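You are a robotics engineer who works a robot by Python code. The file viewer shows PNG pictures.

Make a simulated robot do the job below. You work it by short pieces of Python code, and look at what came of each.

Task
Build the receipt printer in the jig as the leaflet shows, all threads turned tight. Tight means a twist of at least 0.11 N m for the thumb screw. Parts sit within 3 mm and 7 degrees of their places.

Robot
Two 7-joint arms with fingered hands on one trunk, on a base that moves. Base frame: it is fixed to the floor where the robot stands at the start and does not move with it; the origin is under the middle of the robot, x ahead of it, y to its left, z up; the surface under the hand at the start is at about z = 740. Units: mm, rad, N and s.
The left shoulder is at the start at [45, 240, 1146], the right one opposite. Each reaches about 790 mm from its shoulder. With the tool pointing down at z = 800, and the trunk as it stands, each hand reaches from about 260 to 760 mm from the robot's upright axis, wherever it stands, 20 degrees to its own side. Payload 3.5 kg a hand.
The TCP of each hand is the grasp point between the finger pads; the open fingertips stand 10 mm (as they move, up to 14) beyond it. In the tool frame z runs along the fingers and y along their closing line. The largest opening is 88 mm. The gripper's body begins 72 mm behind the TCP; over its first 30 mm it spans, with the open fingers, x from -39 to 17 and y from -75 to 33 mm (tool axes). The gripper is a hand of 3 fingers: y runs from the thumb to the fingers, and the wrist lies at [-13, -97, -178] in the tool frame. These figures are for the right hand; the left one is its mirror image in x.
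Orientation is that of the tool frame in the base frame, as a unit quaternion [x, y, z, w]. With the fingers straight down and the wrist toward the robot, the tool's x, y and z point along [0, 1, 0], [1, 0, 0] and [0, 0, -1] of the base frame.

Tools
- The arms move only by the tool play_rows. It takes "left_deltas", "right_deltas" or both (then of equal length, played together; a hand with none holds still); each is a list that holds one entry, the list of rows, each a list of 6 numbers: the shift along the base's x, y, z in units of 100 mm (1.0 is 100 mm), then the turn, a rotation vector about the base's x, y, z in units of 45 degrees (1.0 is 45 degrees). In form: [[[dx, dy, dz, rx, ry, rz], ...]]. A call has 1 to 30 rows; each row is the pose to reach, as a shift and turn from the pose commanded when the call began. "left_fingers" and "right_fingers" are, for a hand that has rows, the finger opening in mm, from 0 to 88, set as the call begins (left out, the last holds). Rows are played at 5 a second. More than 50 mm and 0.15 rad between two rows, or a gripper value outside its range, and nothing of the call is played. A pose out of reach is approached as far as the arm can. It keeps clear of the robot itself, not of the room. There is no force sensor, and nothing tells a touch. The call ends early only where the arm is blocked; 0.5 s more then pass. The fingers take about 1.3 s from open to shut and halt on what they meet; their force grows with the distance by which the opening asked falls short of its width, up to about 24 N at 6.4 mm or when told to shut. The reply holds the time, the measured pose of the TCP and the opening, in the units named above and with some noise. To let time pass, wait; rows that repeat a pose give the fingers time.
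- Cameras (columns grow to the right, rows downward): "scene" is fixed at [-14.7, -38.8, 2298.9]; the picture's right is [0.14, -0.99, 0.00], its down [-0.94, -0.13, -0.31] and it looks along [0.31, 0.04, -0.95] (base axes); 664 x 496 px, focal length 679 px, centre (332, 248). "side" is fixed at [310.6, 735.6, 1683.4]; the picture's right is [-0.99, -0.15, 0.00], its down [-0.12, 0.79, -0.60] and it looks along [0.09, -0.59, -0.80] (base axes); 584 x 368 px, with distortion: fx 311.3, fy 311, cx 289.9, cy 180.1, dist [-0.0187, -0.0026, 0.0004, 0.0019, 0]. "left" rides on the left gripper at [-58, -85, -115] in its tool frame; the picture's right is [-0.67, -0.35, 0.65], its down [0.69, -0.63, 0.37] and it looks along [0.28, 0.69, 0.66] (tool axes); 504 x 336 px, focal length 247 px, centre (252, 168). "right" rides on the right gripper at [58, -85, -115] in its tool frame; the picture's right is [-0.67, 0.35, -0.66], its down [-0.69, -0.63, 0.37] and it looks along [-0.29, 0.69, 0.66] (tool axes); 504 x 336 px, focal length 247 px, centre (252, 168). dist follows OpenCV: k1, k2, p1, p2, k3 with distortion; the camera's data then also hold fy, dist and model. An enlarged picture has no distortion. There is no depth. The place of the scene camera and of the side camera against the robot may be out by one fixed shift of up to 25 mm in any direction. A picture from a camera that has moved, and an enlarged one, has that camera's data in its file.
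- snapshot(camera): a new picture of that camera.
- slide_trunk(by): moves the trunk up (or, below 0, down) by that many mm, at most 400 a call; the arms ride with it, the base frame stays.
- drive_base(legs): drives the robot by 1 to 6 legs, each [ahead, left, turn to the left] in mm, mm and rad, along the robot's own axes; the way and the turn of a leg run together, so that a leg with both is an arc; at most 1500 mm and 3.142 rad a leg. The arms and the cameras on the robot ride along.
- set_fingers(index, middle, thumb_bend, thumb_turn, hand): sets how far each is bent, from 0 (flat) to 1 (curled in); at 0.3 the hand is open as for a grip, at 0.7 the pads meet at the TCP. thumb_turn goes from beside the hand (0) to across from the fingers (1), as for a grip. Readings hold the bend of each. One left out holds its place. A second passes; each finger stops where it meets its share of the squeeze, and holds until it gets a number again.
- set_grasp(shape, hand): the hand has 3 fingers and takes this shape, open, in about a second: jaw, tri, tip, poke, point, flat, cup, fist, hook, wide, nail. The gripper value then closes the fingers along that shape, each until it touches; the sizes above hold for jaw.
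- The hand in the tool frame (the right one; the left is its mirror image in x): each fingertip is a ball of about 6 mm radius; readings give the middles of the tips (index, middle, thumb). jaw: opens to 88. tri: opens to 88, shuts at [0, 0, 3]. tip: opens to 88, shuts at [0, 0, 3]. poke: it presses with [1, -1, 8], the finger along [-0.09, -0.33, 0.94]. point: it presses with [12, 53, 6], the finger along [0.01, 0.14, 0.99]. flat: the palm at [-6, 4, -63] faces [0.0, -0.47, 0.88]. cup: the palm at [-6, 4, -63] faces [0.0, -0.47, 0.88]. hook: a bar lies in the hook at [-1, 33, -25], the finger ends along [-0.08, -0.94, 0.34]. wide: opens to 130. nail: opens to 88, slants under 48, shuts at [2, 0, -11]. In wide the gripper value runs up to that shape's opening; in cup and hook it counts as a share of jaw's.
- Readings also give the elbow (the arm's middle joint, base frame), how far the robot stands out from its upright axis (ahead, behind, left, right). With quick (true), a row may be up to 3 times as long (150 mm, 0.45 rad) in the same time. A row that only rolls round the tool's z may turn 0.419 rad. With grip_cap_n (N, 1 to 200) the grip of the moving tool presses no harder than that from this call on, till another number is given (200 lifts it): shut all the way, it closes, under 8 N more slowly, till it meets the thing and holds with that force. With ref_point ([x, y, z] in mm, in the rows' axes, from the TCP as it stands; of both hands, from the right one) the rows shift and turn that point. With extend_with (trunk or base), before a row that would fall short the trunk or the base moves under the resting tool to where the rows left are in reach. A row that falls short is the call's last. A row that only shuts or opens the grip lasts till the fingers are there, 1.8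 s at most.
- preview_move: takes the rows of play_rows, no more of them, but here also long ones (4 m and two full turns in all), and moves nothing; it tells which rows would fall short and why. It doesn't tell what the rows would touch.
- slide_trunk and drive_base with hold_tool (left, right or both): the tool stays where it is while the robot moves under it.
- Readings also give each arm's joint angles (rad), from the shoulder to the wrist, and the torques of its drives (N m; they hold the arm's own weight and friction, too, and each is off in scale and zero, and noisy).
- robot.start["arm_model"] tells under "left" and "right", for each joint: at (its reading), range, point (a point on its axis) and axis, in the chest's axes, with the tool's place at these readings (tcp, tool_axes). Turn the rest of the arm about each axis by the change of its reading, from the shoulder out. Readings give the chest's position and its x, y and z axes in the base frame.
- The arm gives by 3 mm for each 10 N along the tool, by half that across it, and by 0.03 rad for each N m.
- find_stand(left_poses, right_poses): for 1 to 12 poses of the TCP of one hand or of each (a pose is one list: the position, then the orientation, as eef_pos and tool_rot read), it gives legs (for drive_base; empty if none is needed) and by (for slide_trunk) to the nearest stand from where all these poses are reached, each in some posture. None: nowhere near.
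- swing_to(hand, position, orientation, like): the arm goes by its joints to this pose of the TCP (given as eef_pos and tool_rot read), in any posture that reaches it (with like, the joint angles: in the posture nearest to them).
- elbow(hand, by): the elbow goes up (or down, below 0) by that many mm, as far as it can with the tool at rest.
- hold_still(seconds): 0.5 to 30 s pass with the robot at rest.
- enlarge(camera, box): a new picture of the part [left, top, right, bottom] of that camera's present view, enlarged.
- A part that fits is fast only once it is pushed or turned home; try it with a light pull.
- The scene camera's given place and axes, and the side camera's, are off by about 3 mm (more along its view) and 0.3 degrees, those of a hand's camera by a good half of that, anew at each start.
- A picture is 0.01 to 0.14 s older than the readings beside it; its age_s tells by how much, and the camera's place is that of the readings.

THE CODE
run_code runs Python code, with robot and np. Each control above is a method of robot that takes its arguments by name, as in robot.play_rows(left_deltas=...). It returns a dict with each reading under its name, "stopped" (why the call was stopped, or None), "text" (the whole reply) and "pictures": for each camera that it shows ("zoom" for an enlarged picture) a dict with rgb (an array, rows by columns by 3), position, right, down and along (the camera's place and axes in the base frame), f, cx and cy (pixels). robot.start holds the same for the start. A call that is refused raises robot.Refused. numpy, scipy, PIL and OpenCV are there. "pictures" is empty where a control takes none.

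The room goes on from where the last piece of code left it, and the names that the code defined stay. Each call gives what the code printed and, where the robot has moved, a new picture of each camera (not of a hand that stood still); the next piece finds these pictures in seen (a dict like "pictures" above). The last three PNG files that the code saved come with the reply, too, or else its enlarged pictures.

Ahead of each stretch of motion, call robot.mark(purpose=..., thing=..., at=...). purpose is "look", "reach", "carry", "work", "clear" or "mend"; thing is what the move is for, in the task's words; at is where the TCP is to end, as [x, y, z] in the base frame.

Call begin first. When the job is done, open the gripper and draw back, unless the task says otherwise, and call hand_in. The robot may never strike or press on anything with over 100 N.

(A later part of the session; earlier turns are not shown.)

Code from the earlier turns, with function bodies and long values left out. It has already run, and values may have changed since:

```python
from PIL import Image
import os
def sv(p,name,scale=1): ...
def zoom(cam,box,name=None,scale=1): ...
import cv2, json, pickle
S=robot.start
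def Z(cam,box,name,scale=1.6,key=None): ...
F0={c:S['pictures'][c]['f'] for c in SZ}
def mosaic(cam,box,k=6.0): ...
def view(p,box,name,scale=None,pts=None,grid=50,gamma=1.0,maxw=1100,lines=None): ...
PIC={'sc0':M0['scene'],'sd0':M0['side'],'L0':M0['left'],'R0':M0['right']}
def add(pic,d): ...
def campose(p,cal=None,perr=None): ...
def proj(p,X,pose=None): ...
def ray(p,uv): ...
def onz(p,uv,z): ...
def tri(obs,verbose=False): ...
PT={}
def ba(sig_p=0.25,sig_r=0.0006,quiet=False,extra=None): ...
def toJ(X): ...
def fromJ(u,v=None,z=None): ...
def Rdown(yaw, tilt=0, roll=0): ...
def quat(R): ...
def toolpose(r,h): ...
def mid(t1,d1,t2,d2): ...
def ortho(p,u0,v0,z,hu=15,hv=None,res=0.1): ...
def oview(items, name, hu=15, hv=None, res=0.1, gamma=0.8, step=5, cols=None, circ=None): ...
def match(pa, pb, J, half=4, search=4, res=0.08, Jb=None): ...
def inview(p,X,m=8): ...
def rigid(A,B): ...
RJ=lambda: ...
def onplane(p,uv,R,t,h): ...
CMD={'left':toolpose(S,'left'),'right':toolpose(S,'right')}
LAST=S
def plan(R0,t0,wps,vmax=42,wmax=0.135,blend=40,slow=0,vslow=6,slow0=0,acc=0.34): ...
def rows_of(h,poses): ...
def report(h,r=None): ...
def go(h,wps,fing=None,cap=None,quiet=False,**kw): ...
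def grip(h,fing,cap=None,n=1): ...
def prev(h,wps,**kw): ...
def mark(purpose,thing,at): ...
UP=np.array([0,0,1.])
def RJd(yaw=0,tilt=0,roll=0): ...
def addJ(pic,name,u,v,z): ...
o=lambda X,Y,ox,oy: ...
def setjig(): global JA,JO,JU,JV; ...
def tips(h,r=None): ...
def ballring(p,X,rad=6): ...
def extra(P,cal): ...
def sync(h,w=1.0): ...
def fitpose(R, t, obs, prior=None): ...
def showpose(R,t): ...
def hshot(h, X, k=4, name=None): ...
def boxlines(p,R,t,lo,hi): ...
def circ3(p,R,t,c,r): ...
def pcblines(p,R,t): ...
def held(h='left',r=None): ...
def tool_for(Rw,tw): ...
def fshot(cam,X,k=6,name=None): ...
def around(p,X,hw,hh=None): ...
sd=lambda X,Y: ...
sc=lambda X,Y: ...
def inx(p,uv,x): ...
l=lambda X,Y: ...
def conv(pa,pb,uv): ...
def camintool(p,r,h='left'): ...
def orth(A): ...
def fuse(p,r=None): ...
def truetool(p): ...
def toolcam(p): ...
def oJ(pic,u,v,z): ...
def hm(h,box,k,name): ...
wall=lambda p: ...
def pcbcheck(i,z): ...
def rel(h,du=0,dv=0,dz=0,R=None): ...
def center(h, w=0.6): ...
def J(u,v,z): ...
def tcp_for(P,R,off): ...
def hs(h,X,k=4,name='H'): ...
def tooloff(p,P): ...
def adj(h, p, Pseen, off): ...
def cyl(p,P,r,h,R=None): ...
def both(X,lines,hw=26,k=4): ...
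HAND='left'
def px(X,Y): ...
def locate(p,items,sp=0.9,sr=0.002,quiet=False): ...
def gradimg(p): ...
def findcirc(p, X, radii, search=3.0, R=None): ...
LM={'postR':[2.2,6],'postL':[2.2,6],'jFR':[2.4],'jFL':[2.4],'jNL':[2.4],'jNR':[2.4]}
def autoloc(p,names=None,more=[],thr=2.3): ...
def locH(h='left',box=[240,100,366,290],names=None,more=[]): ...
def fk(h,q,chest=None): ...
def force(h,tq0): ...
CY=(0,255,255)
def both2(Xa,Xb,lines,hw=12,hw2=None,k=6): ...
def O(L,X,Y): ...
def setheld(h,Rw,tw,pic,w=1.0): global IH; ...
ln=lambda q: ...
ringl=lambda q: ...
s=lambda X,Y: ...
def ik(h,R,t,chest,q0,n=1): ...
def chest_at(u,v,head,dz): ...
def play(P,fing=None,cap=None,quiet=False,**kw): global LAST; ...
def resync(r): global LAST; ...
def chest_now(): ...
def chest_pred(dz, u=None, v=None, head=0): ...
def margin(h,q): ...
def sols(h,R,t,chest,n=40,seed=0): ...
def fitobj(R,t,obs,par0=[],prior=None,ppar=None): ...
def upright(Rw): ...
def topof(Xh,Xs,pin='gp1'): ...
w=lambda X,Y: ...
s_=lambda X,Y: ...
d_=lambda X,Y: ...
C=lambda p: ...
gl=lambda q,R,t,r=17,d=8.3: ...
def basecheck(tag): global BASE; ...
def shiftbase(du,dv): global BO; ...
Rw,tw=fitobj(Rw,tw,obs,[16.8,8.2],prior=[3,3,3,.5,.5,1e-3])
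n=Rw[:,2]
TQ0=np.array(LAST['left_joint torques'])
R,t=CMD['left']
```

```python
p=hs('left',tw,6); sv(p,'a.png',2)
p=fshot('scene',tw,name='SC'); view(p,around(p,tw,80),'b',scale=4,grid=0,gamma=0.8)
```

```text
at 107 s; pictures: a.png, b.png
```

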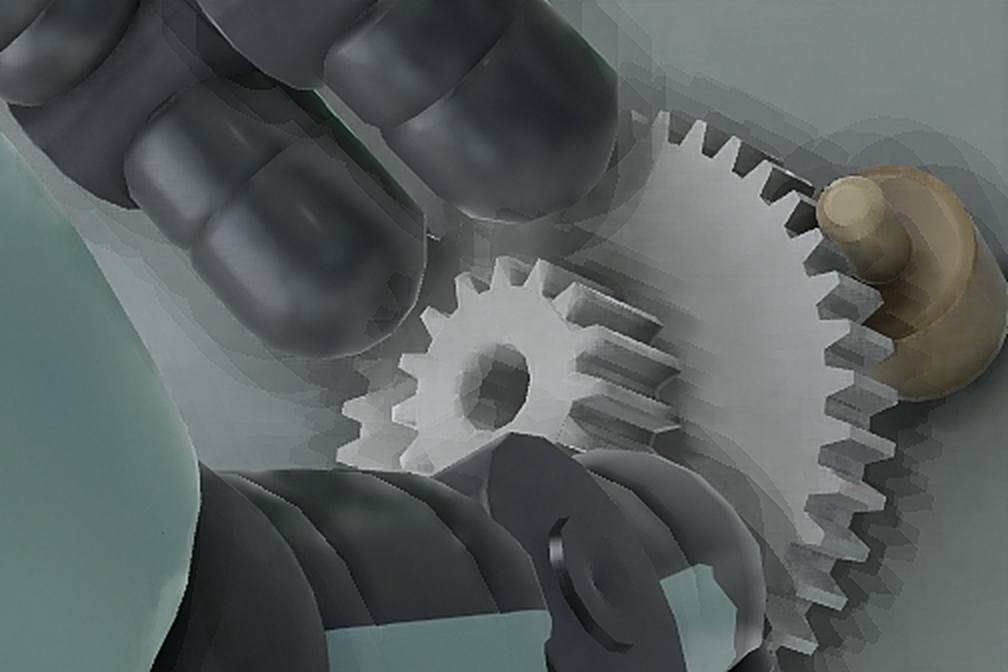

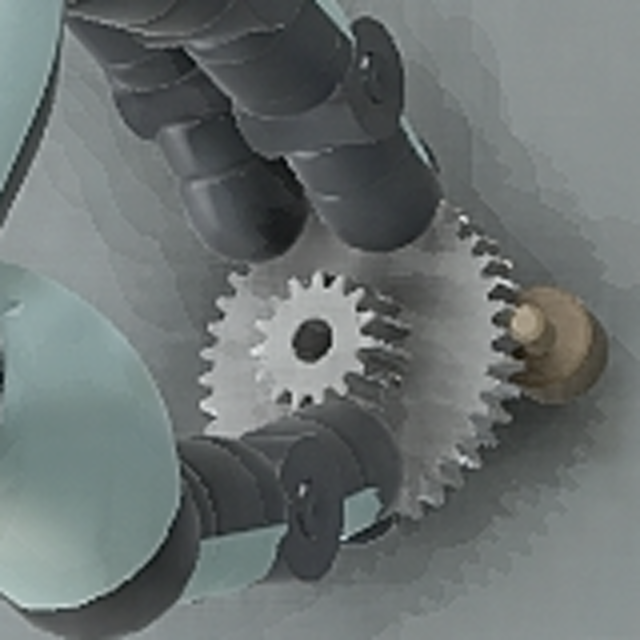

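```python
R,t=CMD['left']
mark('carry','white gear',J(-13,-55,783))
go('left',[(t+n*10,R)],vmax=4); print(LAST['left_fingertips'])
p=hs('left',tw+n*10,6); sv(p,'a.png',1.6)
```

```text
left t=108.8 J [-210.52  -43.16  767.2 ] off [ 0.98  0.35 -0.99] rot off [-0.12  0.06  0.19] open 13.7 
[[-6.1, 11.0, 2.9], [9.2, 13.4, 3.9], [2.4, -14.0, 2.2]]
at 109 s; pictures: scene, left, side, a.png
```

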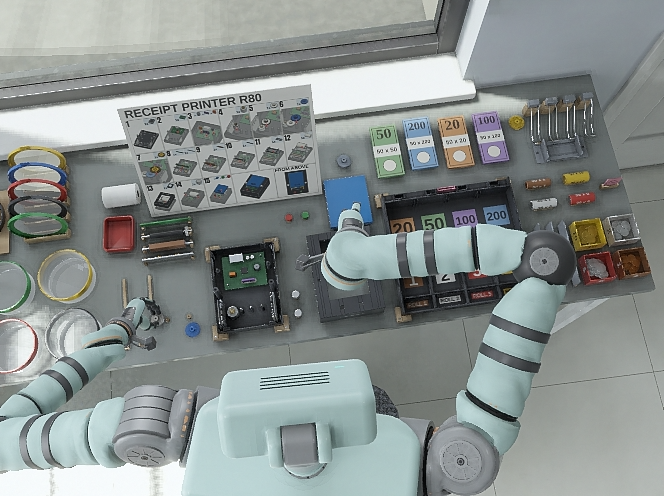

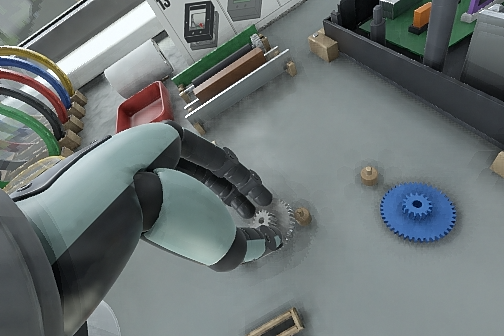

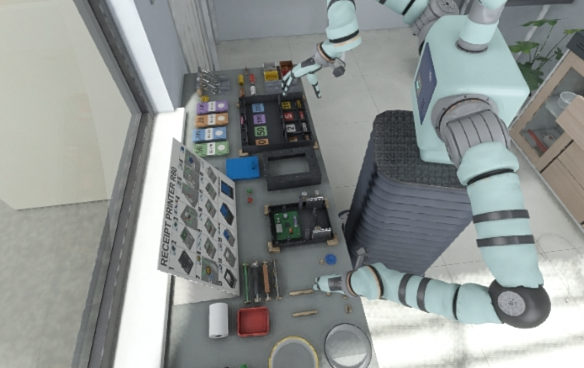

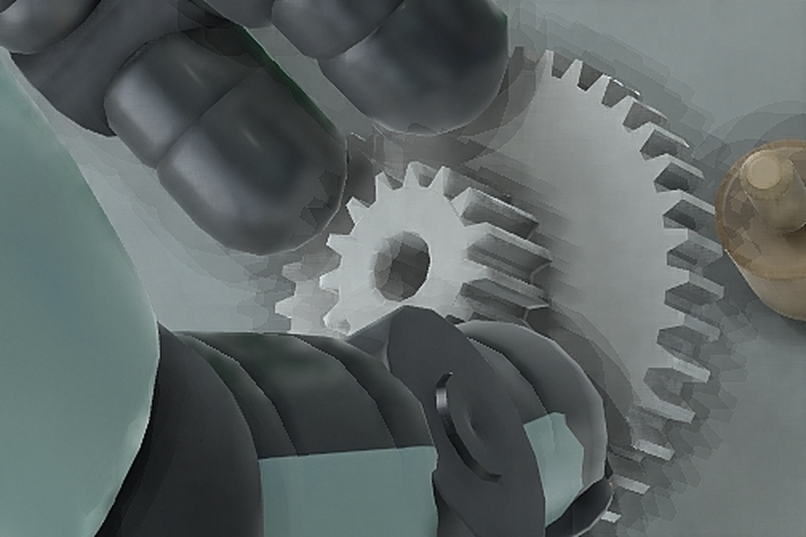

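```python
R,t=CMD['left']; R1=RJd(yaw=-5,tilt=-2.5)
GP=PT['gp1']; IH=(np.eye(3),np.array([1.5,-1.5,1]))
T=tcp_for(GP+UP*(11.6+6),R1,IH[1])
wps=[(t+n*30+UP*42,RJd(tilt=-2.5)),(J(-130,-50,836),R1),(T+UP*38,R1),(T,R1)]
r=prev('left',wps,blend=22)
if 'every row' in r['text']:
    go('left',wps,blend=22,vmax=28,wmax=0.1,slow=15,vslow=9); print(LAST['left_fingertips'],LAST['left_joint angles'])
    R,t=toolpose(LAST,'left'); Pb=R@IH[1]+t
    both(GP+UP*8,lambda q:gl(q,RJ(),Pb,16.9,6.6)+[(circ3(q,RJ(),GP,(0,0,0),1.2),CY)],hw=26,k=3.5)
```

```text
11 rows: every row is in reach
left fingertips at the last pose, as now bent (base frame): [[329.0, 212.0, 795.0], [328.0, 227.0, 794.0], [302.0, 215.0, 795.0]]
left t=112.3 J [-12.43 -53.92 798.1 ] off [ 1.48  0.07 -0.58] rot off [ 0.06 -0.26 -0.17] open 0.0 
[[-5.8, 3.7, 3.0], [8.3, 2.4, 2.5], [-0.2, -0.3, 1.2]] [-0.077, 0.684, -0.681, 2.227, 0.257, -1.557, 1.585]
at 112 s; pictures: scene, left, side, ab.png
```

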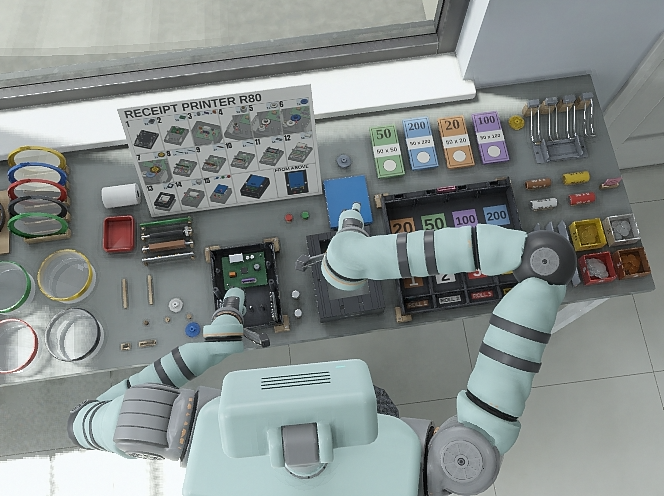

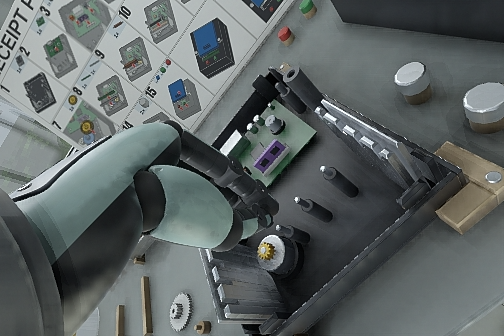

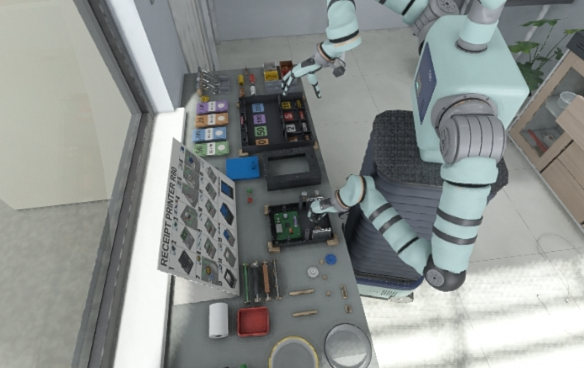

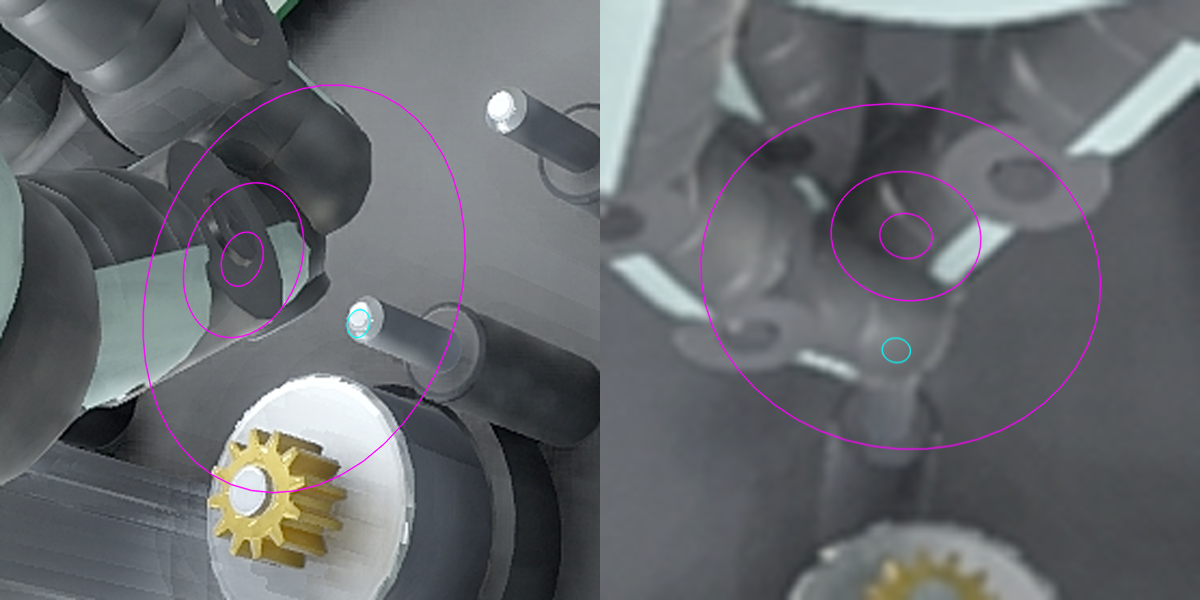

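```python
p0=dict(S['pictures']['scene']); p0['cam']='scene'; X=onz(p0,(176,304),751); print(toJ(X))
fshot('scene',X,name='scF'); fshot('side',X,name='sdF')
LM['wg2']=[2.2]
X=tri({k:findcirc(k,X,[2.2],search=5)[0] for k in('scF','sdF')},True); PT['wg2']=X; print(toJ(X))
hs('left',X,5,'LwF')
oview([(k,*toJ(X)[:2],z,[16.9,6.3,2.2]) for k,z in (('scF',X[2]),('sdF',X[2]),('scF',745),('sdF',745))],'b',hu=21,res=0.14,step=5,gamma=1)
sv(PIC['LwF'],'a.png',1.3)
```

```text
[-167.1   -14.28  751.  ]
[308.72 376.38 751.02] res [-0.  0. -0. -0.]
[-169.23  -14.66  751.02]
at 112 s; pictures: b.png, a.png
```

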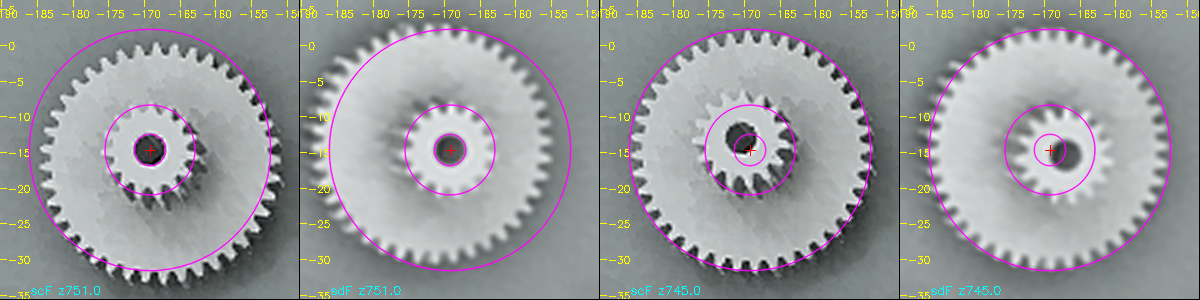

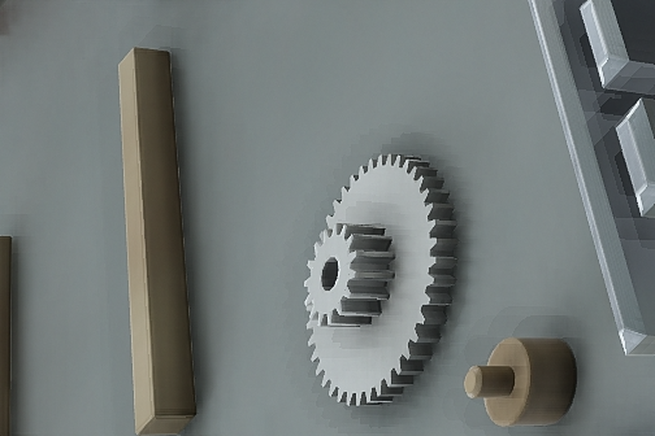

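```python
center('left',0.5)
WGc=J(-169.2,-14.7,742.3); R0=RJd()
mark('mend','white gear',WGc+UP*8)
go('left',[(J(-14,-54,836),R1),(J(-140,-45,836),R0),(WGc+UP*55,R0)],fing=44,blend=24,vmax=38)
r=robot.set_grasp(shape='nail',hand='left'); LAST=r; print(r['left_fingertips'],r['left_opening'],r['left_shape'])
go('left',[(WGc+UP*20,R0)],fing=44,vmax=14); print(LAST['left_fingertips'],LAST['left_bend'])
both(WGc+UP*10,lambda q:gl(q,RJ(),PT['wg2'],16.9,6.7)+[(ballring(q,X),CY) for X in tips('left')],hw=45,k=2)
```

```text
left t=114.4 J [-168.89  -15.19  795.2 ] off [ 0.31 -0.49 -2.1 ] rot off [ 0.18  0.14 -0.09] open 43.4 
[[0.0, 49.1, 1.3], [8.7, -2.4, -37.3], [-0.1, -50.0, 1.3]] 77.7 nail
left t=117.2 J [-169.04  -13.27  761.6 ] off [ 0.16  1.43 -0.7 ] rot off [ 0.18  0.14 -0.09] open 43.8 
[[-0.2, 28.0, -10.6], [7.8, -2.9, -39.4], [-1.0, -28.1, -11.2]] [0.57, 0.93, 0.38, 1.0]
at 117 s; pictures: scene, left, side, ab.png
```

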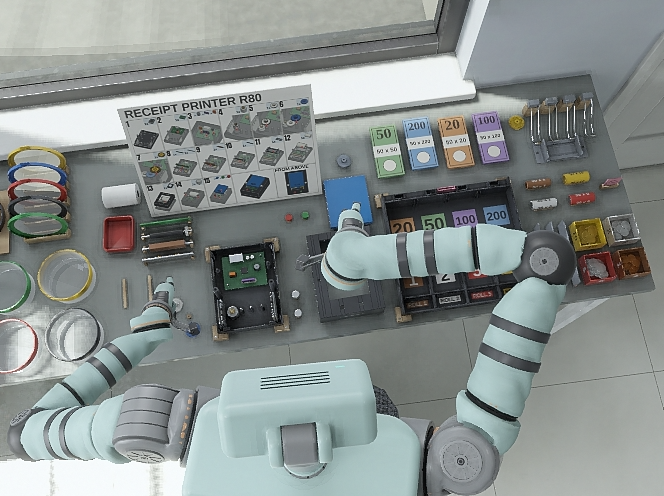

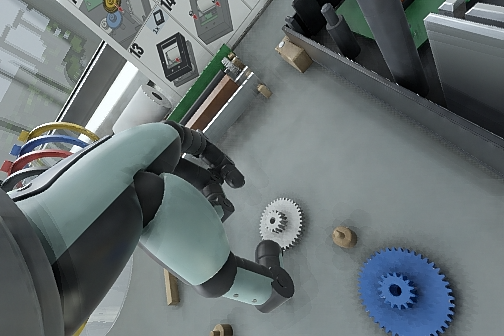

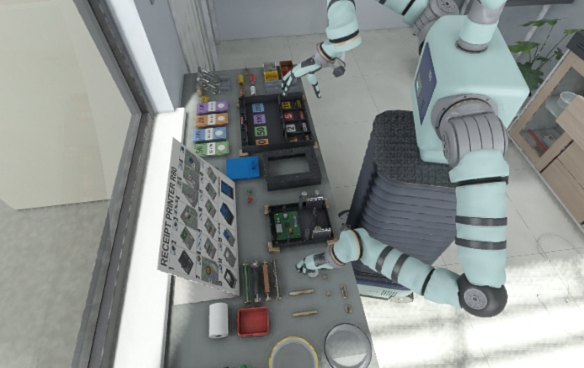

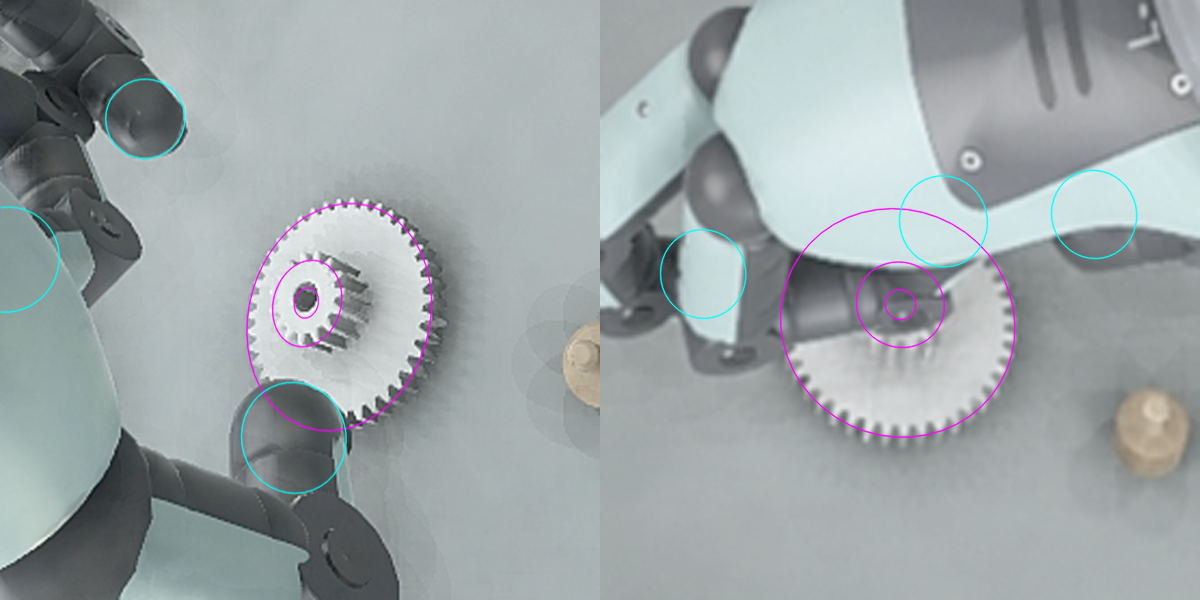

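```python
TQ0=np.array(LAST['left_joint torques'])
R_,t_=truetool('H'); print(toJ(t_)); CMD['left']=(R_,CMD['left'][1]+(t_-CMD['left'][1])*0.7)
G=J(-169.2-0.8,-14.7,735.2)
mark('mend','white gear',G)
go('left',[(G+UP*10,R0),(G,R0)],vmax=9,slow=6,vslow=2.5); print(force('left',TQ0),LAST['left_fingertips'])
both(WGc+UP*3,lambda q:gl(q,RJ(),PT['wg2'],16.9,6.7)+[(ballring(q,X),CY) for X in tips('left')],hw=36,k=2.5)
```

```text
[-168.92  -13.31  761.46]
left t=119.0 J [-170.48  -15.97  735.8 ] off [-0.48 -1.27  0.6 ] rot off [ 0.44  0.18 -0.09] open 43.9 
[-1.26 -0.34  5.08] [[-0.2, 28.0, -10.6], [7.8, -2.9, -39.4], [0.5, -28.3, -12.6]]
at 119 s; pictures: scene, left, side, ab.png
```

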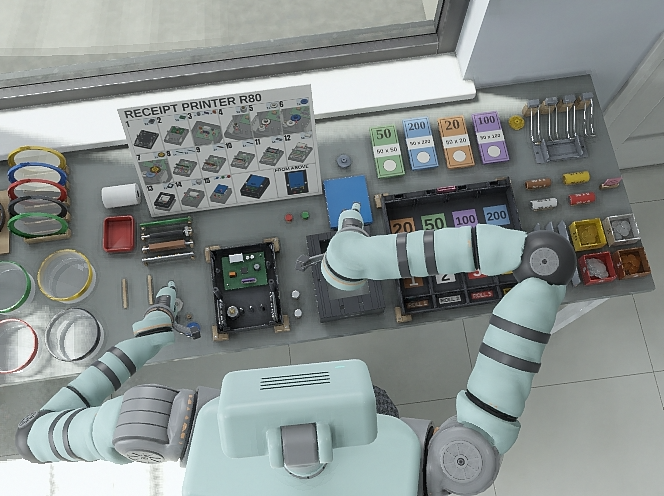

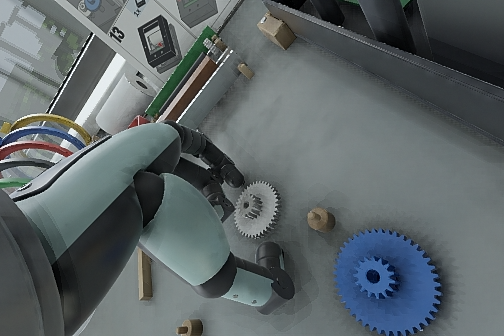

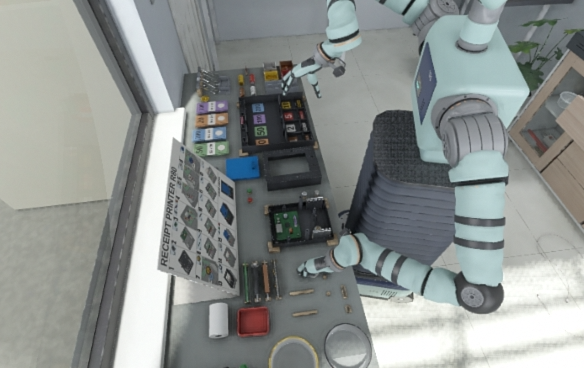

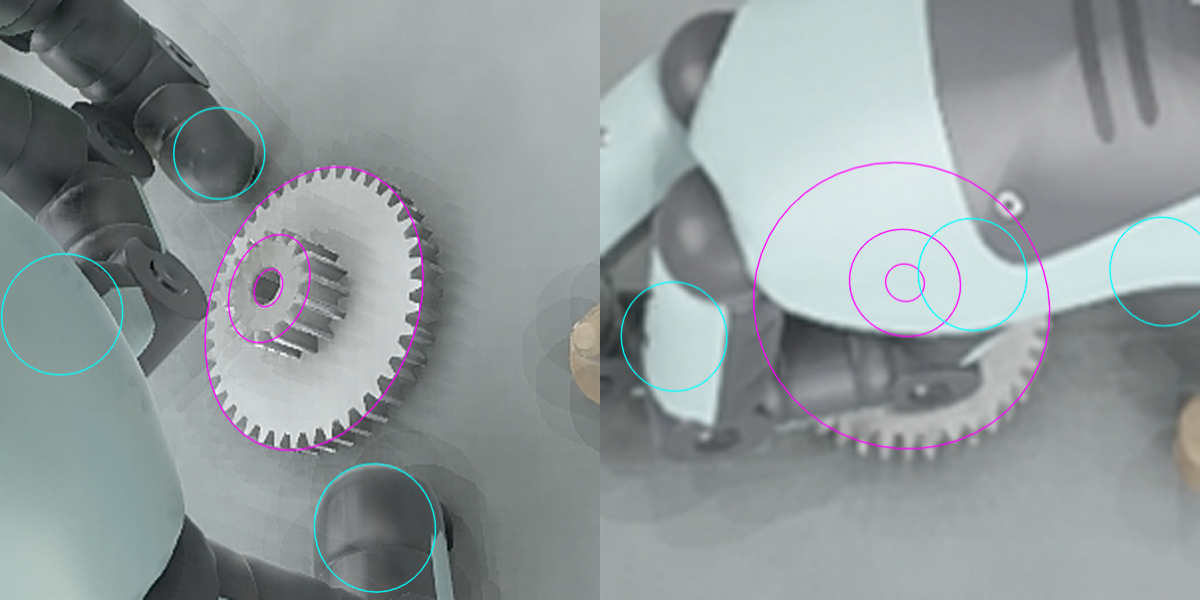

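```python
grip('left',0,cap=5); print(force('left',TQ0),LAST['left_fingertips'])
p=hs('left',WGc+UP*3,3.5); sv(p,'a.png',1.4)
R,t=CMD['left']
play({'left':[(t+UP*5,R),(t+UP*12,R),(t+UP*17,R)]}); print(LAST['left_fingertips'])
p=hs('left',WGc+UP*19,3.5); sv(p,'b.png',1.4)
```

```text
left t=119.7 J [-170.14  -16.6   736.3 ] off [-0.14 -1.9   1.1 ] rot off [ 0.28  0.21 -0.09] open 34.6 
[-0.64 -0.79  4.39] [[-1.3, 21.5, -11.5], [7.8, -2.9, -39.4], [-0.6, -22.5, -12.0]]
left t=121.1 J [-168.3   -16.73  750.8 ] off [ 1.7  -2.03 -1.4 ] rot off [ 0.28  0.21 -0.09] open 23.0 
[[-1.4, 16.8, -10.3], [8.2, -2.5, -46.6], [-1.4, -18.4, -11.1]]
at 121 s; pictures: scene, left, side, a.png, b.png
```

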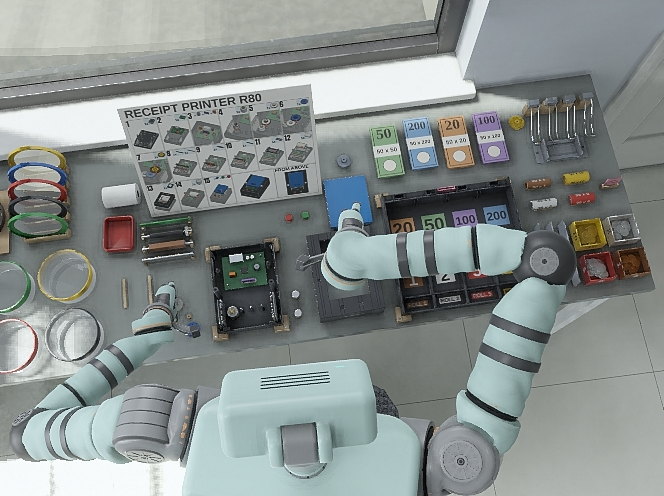

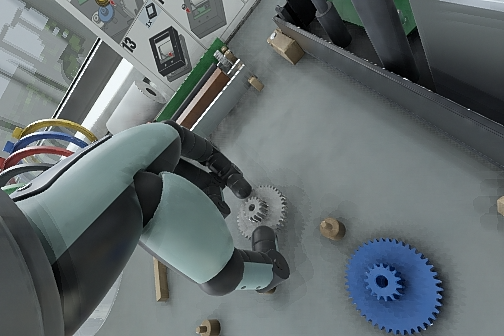

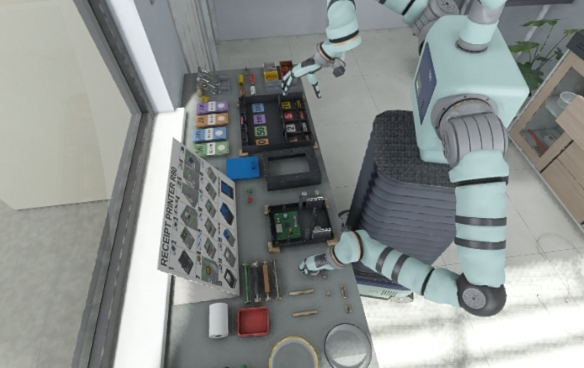

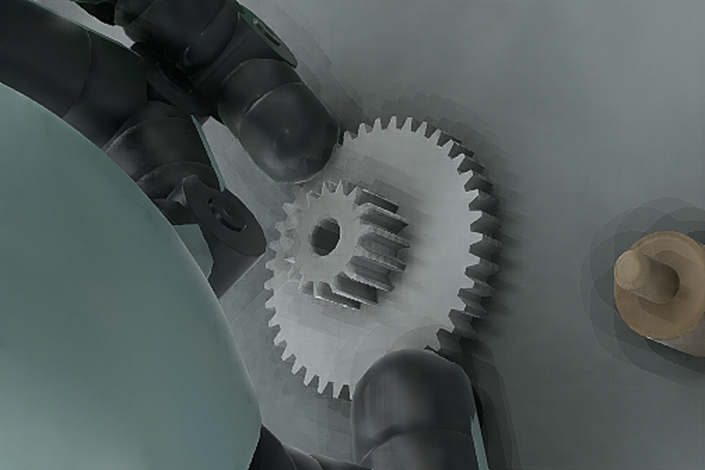

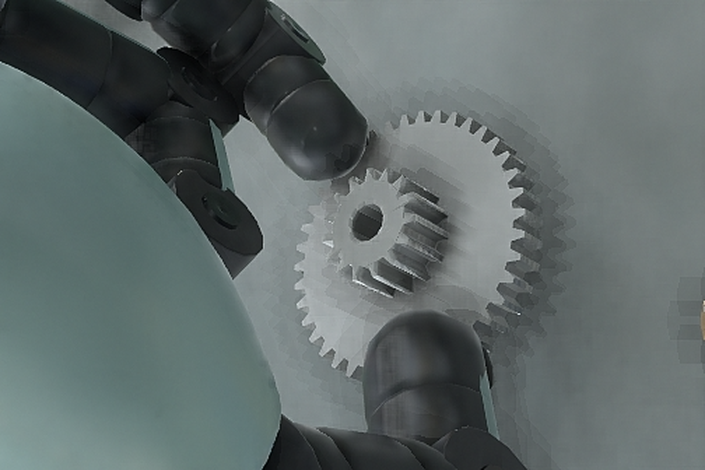

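```python
pA=PIC['H']
R,t=CMD['left']
play({'left':[(t+UP*0.3*i,R) for i in range(1,11)]},cap=3); print(LAST['left_fingertips'])
def handcrop(box,k=None):
    p=zoom(HAND,box); p['cam']=HAND; return fuse(p)
l=252-pA['cx']*F0['left']/pA['f']; t_=168-pA['cy']*F0['left']/pA['f']; w=504*F0['left']/pA['f']
p=handcrop([l,t_,l+w,t_+w*336/504]); PIC['H']=p
Image.fromarray(np.hstack([pA['rgb'][40:320,170:420],p['rgb'][40:320,170:420]])).resize((1000,560),Image.LANCZOS).save('b.png')
```

```text
left t=123.6 J [-169.85  -15.64  754.6 ] off [ 0.15 -0.94 -0.6 ] rot off [ 0.28  0.21 -0.09] open 21.9 
[[-1.4, 16.8, -10.3], [7.7, -3.6, -45.3], [-1.9, -18.3, -11.4]]
at 124 s; pictures: scene, side, b.png
```

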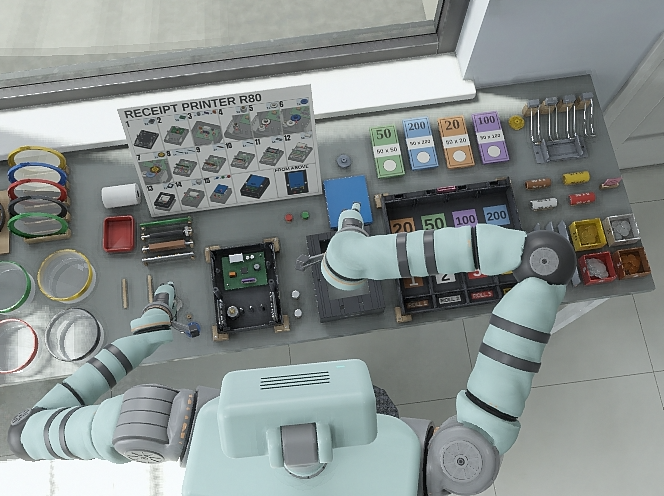

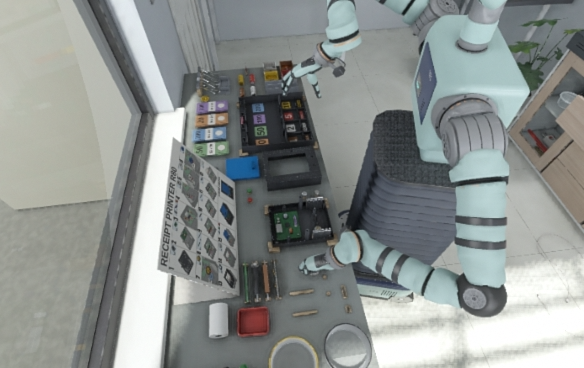

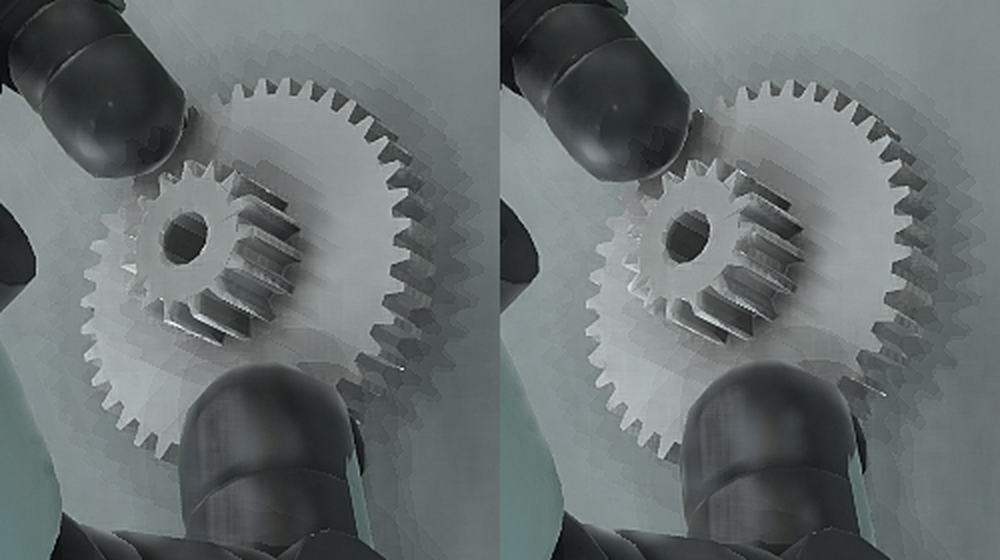

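```python
c=lambda X,Y:np.array([170+(X-500)/2,40+Y/2])
R_,t_=truetool('H'); P0=R_@np.array([-1,0,-11])+t_
obs=[('H',(0,0,0),c(688,236))]+[('H',('c',16.9,-6.7),c(*q)) for q in((782,80),(722,101),(585,330),(598,385),(650,452),(912,225),(898,300),(880,141),(596,243))]
Rh,th=fitobj(RJ(),P0,obs,prior=[4,4,4,.5,.5,1e-3]); print('in tool',tooloff('H',th),R_.T@Rh[:,2])
fshot('scene',P0,name='SC'); fshot('side',P0,name='SD')
ims=[]
for k in('H','SC','SD'):
    q=PIC[k]; bx=around(q,th-UP*4,24*q['f']/np.linalg.norm(th-q['position'])); view(q,bx,'t',scale=400/(bx[2]-bx[0]),grid=0,lines=gl(q,Rh,th,16.9,6.7)); ims.append(cv2.resize(np.array(Image.open('t.png')),(400,400)))
os.remove('t.png'); Image.fromarray(np.hstack(ims)).save('a.png')
```

```text
res/sigma [ 1.2  1.7  2.2 -2.2 -0.3 -1.5  0.9  2.5  0.5 -3.6  0.9] par []
J [-167.5   -14.68  764.7 ] rot [-1.65  5.65  0.  ]
in tool [ -2.36   1.21 -10.39] [-0.09  0.03 -0.99]
at 124 s; pictures: a.png
```

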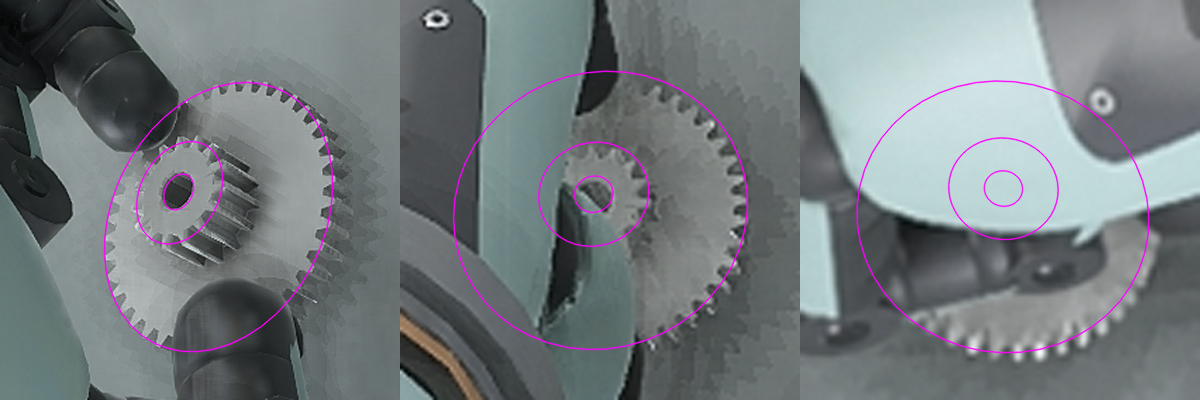

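```python
setheld('left',Rh,th,'H',0.5)
Ru=upright(Rh); T,R1=tool_for(Ru,GP+UP*(10.7+6)); t=CMD['left'][1]
mark('carry','white gear',T-UP*17)
wps=[(np.r_[t[:2]+JU[:2]*25+JV[:2]*-20,824],R1),(np.r_[T[:2],824],R1),(T,R1)]
r=prev('left',wps,blend=20)
if 'every row' in r['text']:
    go('left',wps,blend=20,vmax=28,wmax=0.1,slow=12,vslow=9,acc=0.25); print(LAST['left_fingertips'],LAST['left_joint angles'])
    Rh,th=held()
    both(GP+UP*8,lambda q:gl(q,Rh,th,16.9,6.7)+[(circ3(q,RJ(),GP,(0,0,0),1.2),CY)],hw=26,k=3.5)
```

```text
true-aim [ 0.09 -1.13 -0.89] [ 0.26  0.22 -0.09]
in hand [ -2.36   1.21 -10.39]
9 rows: every row is in reach
left fingertips at the last pose, as now bent (base frame): [[328.0, 222.0, 797.0], [304.0, 229.0, 830.0], [294.0, 212.0, 797.0]]
left t=126.6 J [-18.27 -58.13 786.1 ] off [-1.37 -1.96 -0.01] rot off [-0.44 -0.2  -0.02] open 21.4 
[[-1.8, 16.3, -9.9], [7.7, -3.6, -45.3], [-1.9, -18.3, -11.4]] [-0.138, 0.668, -0.625, 2.199, 0.236, -1.454, 1.621]
at 127 s; pictures: scene, left, side, ab.png
```

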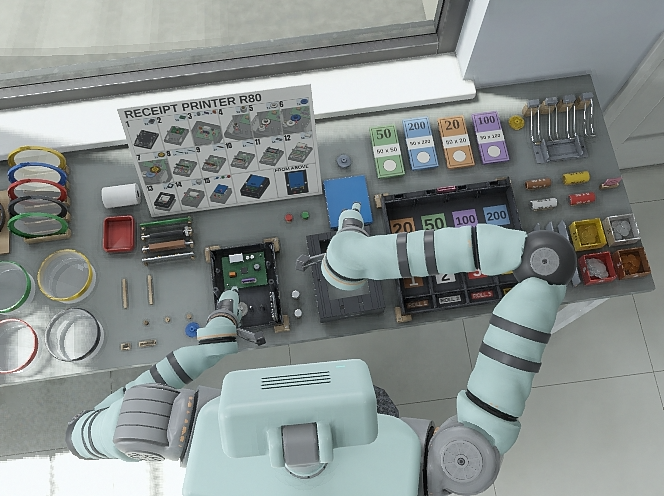

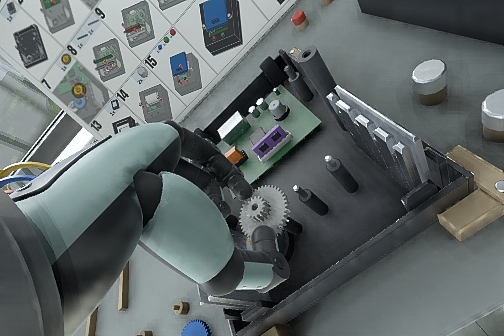

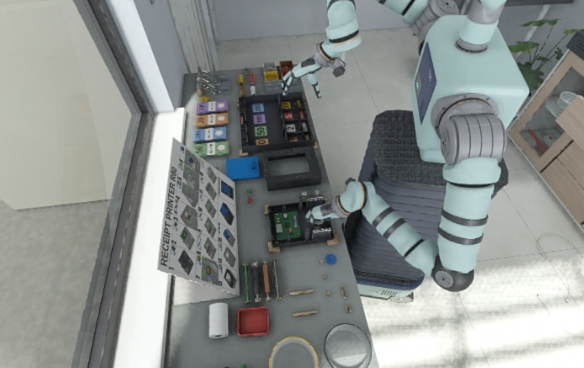

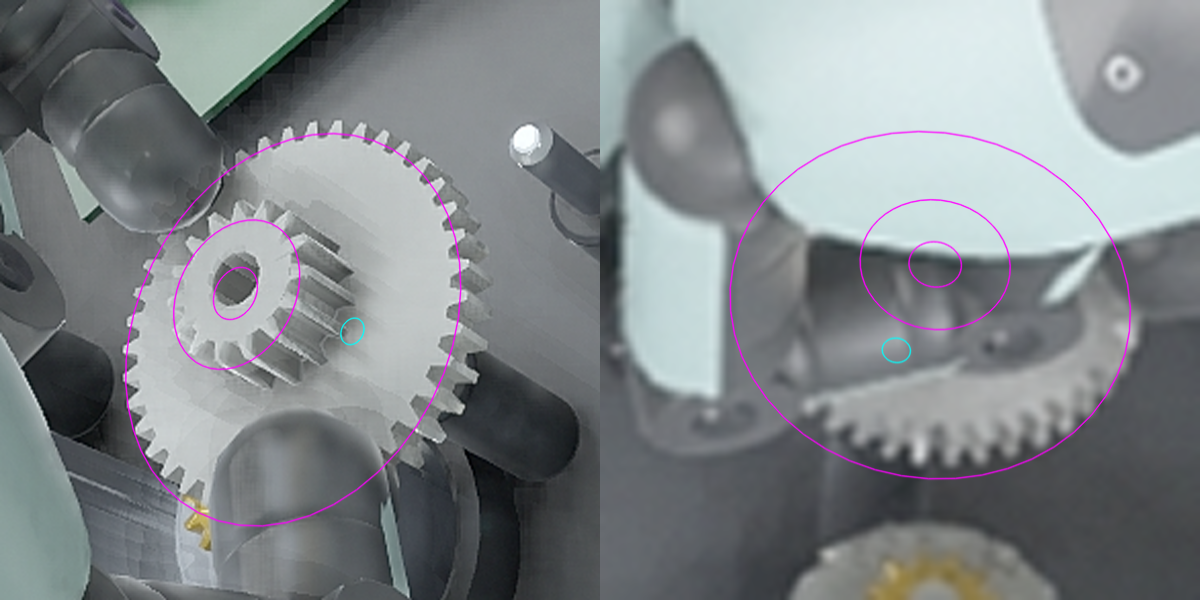

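```python
locH(box=[262,40,388,215],names=['gp2','gp3','postR'])
obs=[O((0,0,0),236,279)]+[O(('c',16.9,-6.7),*q) for q in((337,121),(288,129),(238,150),(123,378),(128,318),(165,479),(461,290),(452,375),(405,144),(443,205))]+[O(('c',16.9,-10.7),*q) for q in((920,464),(1020,455),(850,441),(1108,400))]
Rh,th=fitobj(Rh,th,obs,prior=[4,4,4,.5,.5,1e-3]); print('in tool',tooloff('H',th),'bottom',toJ(th-Rh[:,2]*10.7),'pin',toJ(GP))
def three(X,lines,hw=24,keys=('H','SC','SD'),name='a',gamma=0.8):
    ims=[]
    for k in keys:
        q=PIC[k]; bx=around(q,X,hw*q['f']/np.linalg.norm(X-q['position'])); view(q,bx,'t',scale=400/(bx[2]-bx[0]),grid=0,gamma=gamma,lines=lines(q)); ims.append(cv2.resize(np.array(Image.open('t.png')),(400,400)))
    os.remove('t.png'); Image.fromarray(np.hstack(ims)).save(name+'.png')
fshot('scene',th,name='SC')
three(th-UP*4,lambda q:gl(q,Rh,th,16.9,6.7))
```

```text
[('gp2', np.float64(3.3)), ('gp3', np.float64(3.0)), ('postR', np.float64(2.6))]
perr [-0.09 -0.4   1.65] [-0.04 -0.05  0.07] res [-0.1  0.   0.2  0.  -0.2 -0. ]
res/sigma [-0.8  3.7 -0.4 -1.5  0.2  0.1 -0.3 -2.  -2.4  4.8 -0.3 -5.6 -0.6 -1.2 -0.7 -0.2] par []
J [-15.71 -58.69 800.71] rot [ 0.36 -0.39 -0.02]
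in tool [ -4.44  -1.08 -11.92] bottom [-15.64 -58.62 790.02] pin [-15.53 -55.31 780.01]
at 127 s; pictures: a.png
```

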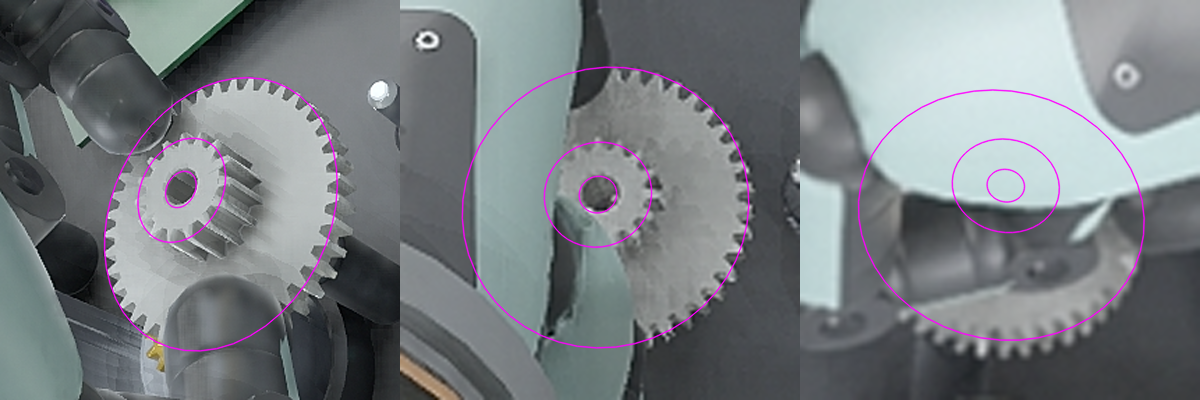

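```python
th=th+JU*0.25
setheld('left',Rh,th,'H',0.7)
Ru=upright(Rh)
go('left',[tool_for(Ru,GP+UP*(10.7+6)),tool_for(Ru,GP+UP*(10.7+2))],vmax=4); TQ0=np.array(LAST['left_joint torques'])
def gearcheck(pin,zt,rw,d,names,hw=24):
    P=PT[pin].copy(); P[2]=zt
    hs(HAND,P-UP*4,3.5); fshot('side',P,name='SD'); fshot('scene',P,name='SC')
    locH(HAND,box=LBOX,names=names)
    R_,t_=truetool('H'); print('by hand camera: top',toJ(R_@IH[1]+t_),'pin',toJ(PT[pin]))
    oview([(k,*toJ(P),[2.2,6.3]) for k in('H','SC')]+[(k,*toJ(P-UP*d),[rw]) for k in('H','SC','SD')][:0],'a',hu=9,res=0.045,step=2,gamma=1.1)
    three(P-UP*4,lambda q:gl(q,RJ(),P,rw,d),hw=hw,name='b')
LBOX=[262,40,388,215]
gearcheck('gp1',792.7,16.9,6.7,['gp2','gp3','postR'])
```

```text
true-aim [-2.04 -1.13  2.33] [-0.43 -0.3   0.13]
in hand [ -4.69  -1.08 -11.9 ]
left t=127.8 J [-17.81 -54.82 779.2 ] off [ 1.29 -0.82 -1.26] rot off [ 0.42  0.19 -0.07] open 21.4 
[('gp2', np.float64(3.3)), ('gp3', np.float64(3.5))]
perr [-0.35  0.42  2.06] [ 0.05 -0.04 -0.01] res [-0.2  0.   0.2 -0.1]
by hand camera: top [-14.9  -55.97 793.13] pin [-15.53 -55.31 780.01]
at 128 s; pictures: scene, left, side, a.png, b.png
```

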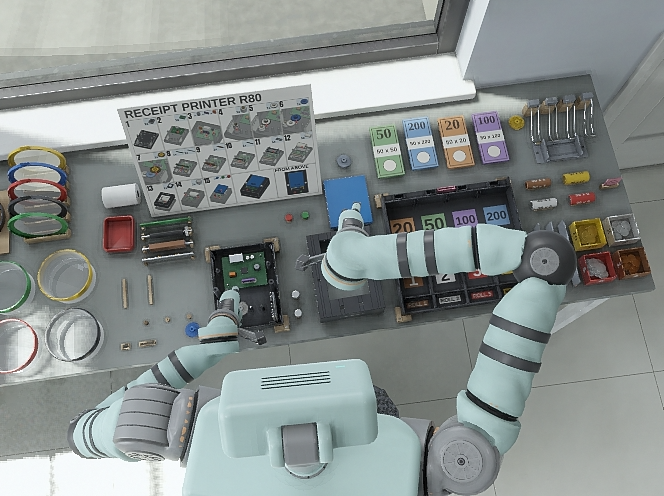

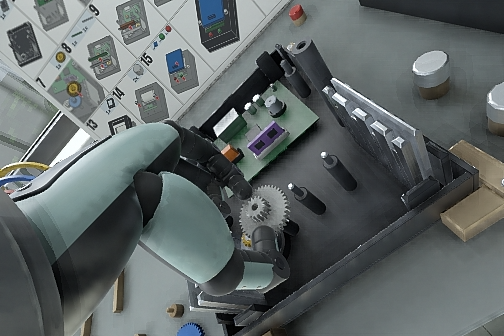

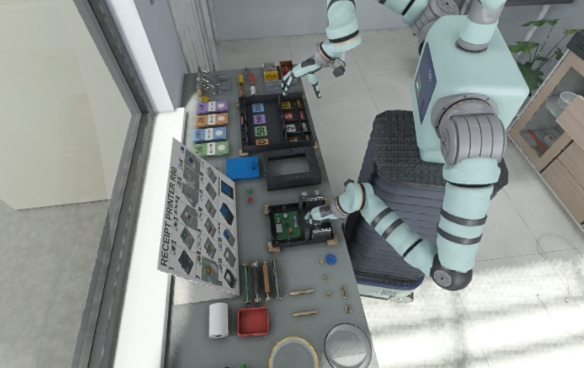

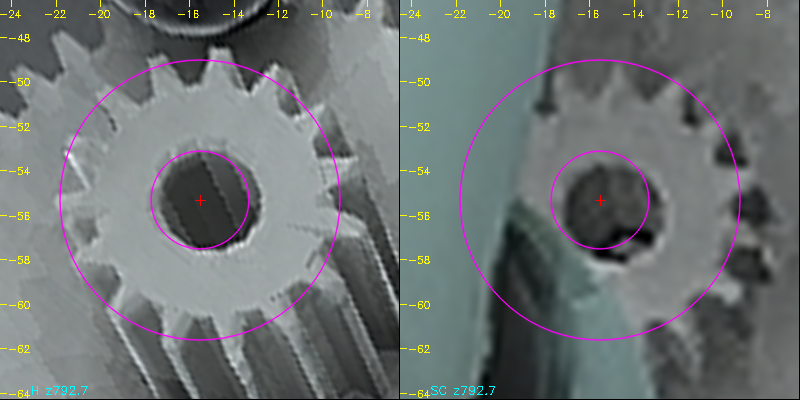

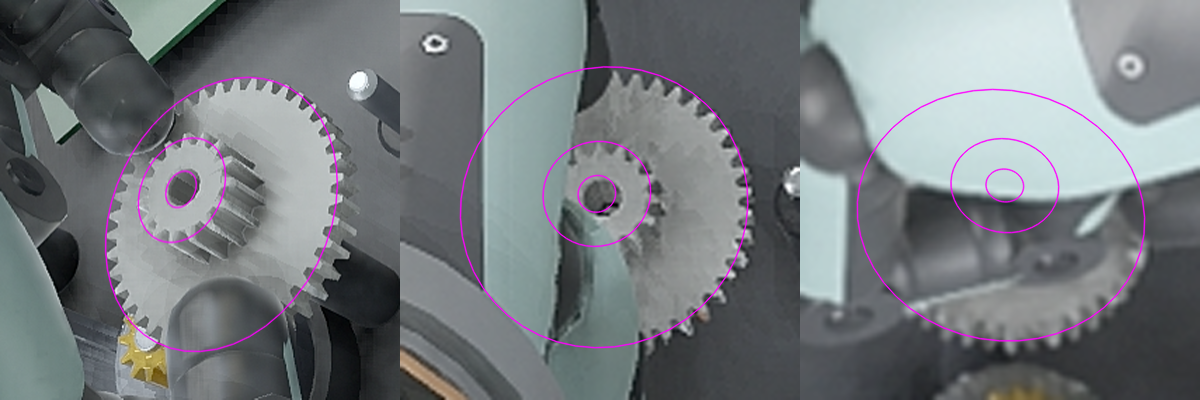

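```python
a=rel('left',-0.4,0.4,-0.5); b=rel('left',-0.4,0.4,-4.5)
play({'left':[a]+plan(a[1],a[0],[b],vmax=2)}); print(force('left',TQ0),LAST['left_fingertips'])
gearcheck('gp1',788.5,16.9,6.7,['gp2','gp3','postR'])
```

```text
left t=129.4 J [-17.24 -52.91 774.8 ] off [ 2.26  0.69 -1.16] rot off [ 0.33  0.12 -0.07] open 21.7 
[-1.61 -1.12 -0.89] [[-1.8, 16.3, -9.9], [7.7, -3.6, -45.3], [-0.9, -18.7, -10.8]]
[('gp2', np.float64(2.1)), ('gp3', np.float64(2.2))]
by hand camera: top [-14.08 -54.2  787.52] pin [-15.53 -55.31 780.01]
at 129 s; pictures: scene, left, side, a.png, b.png
```

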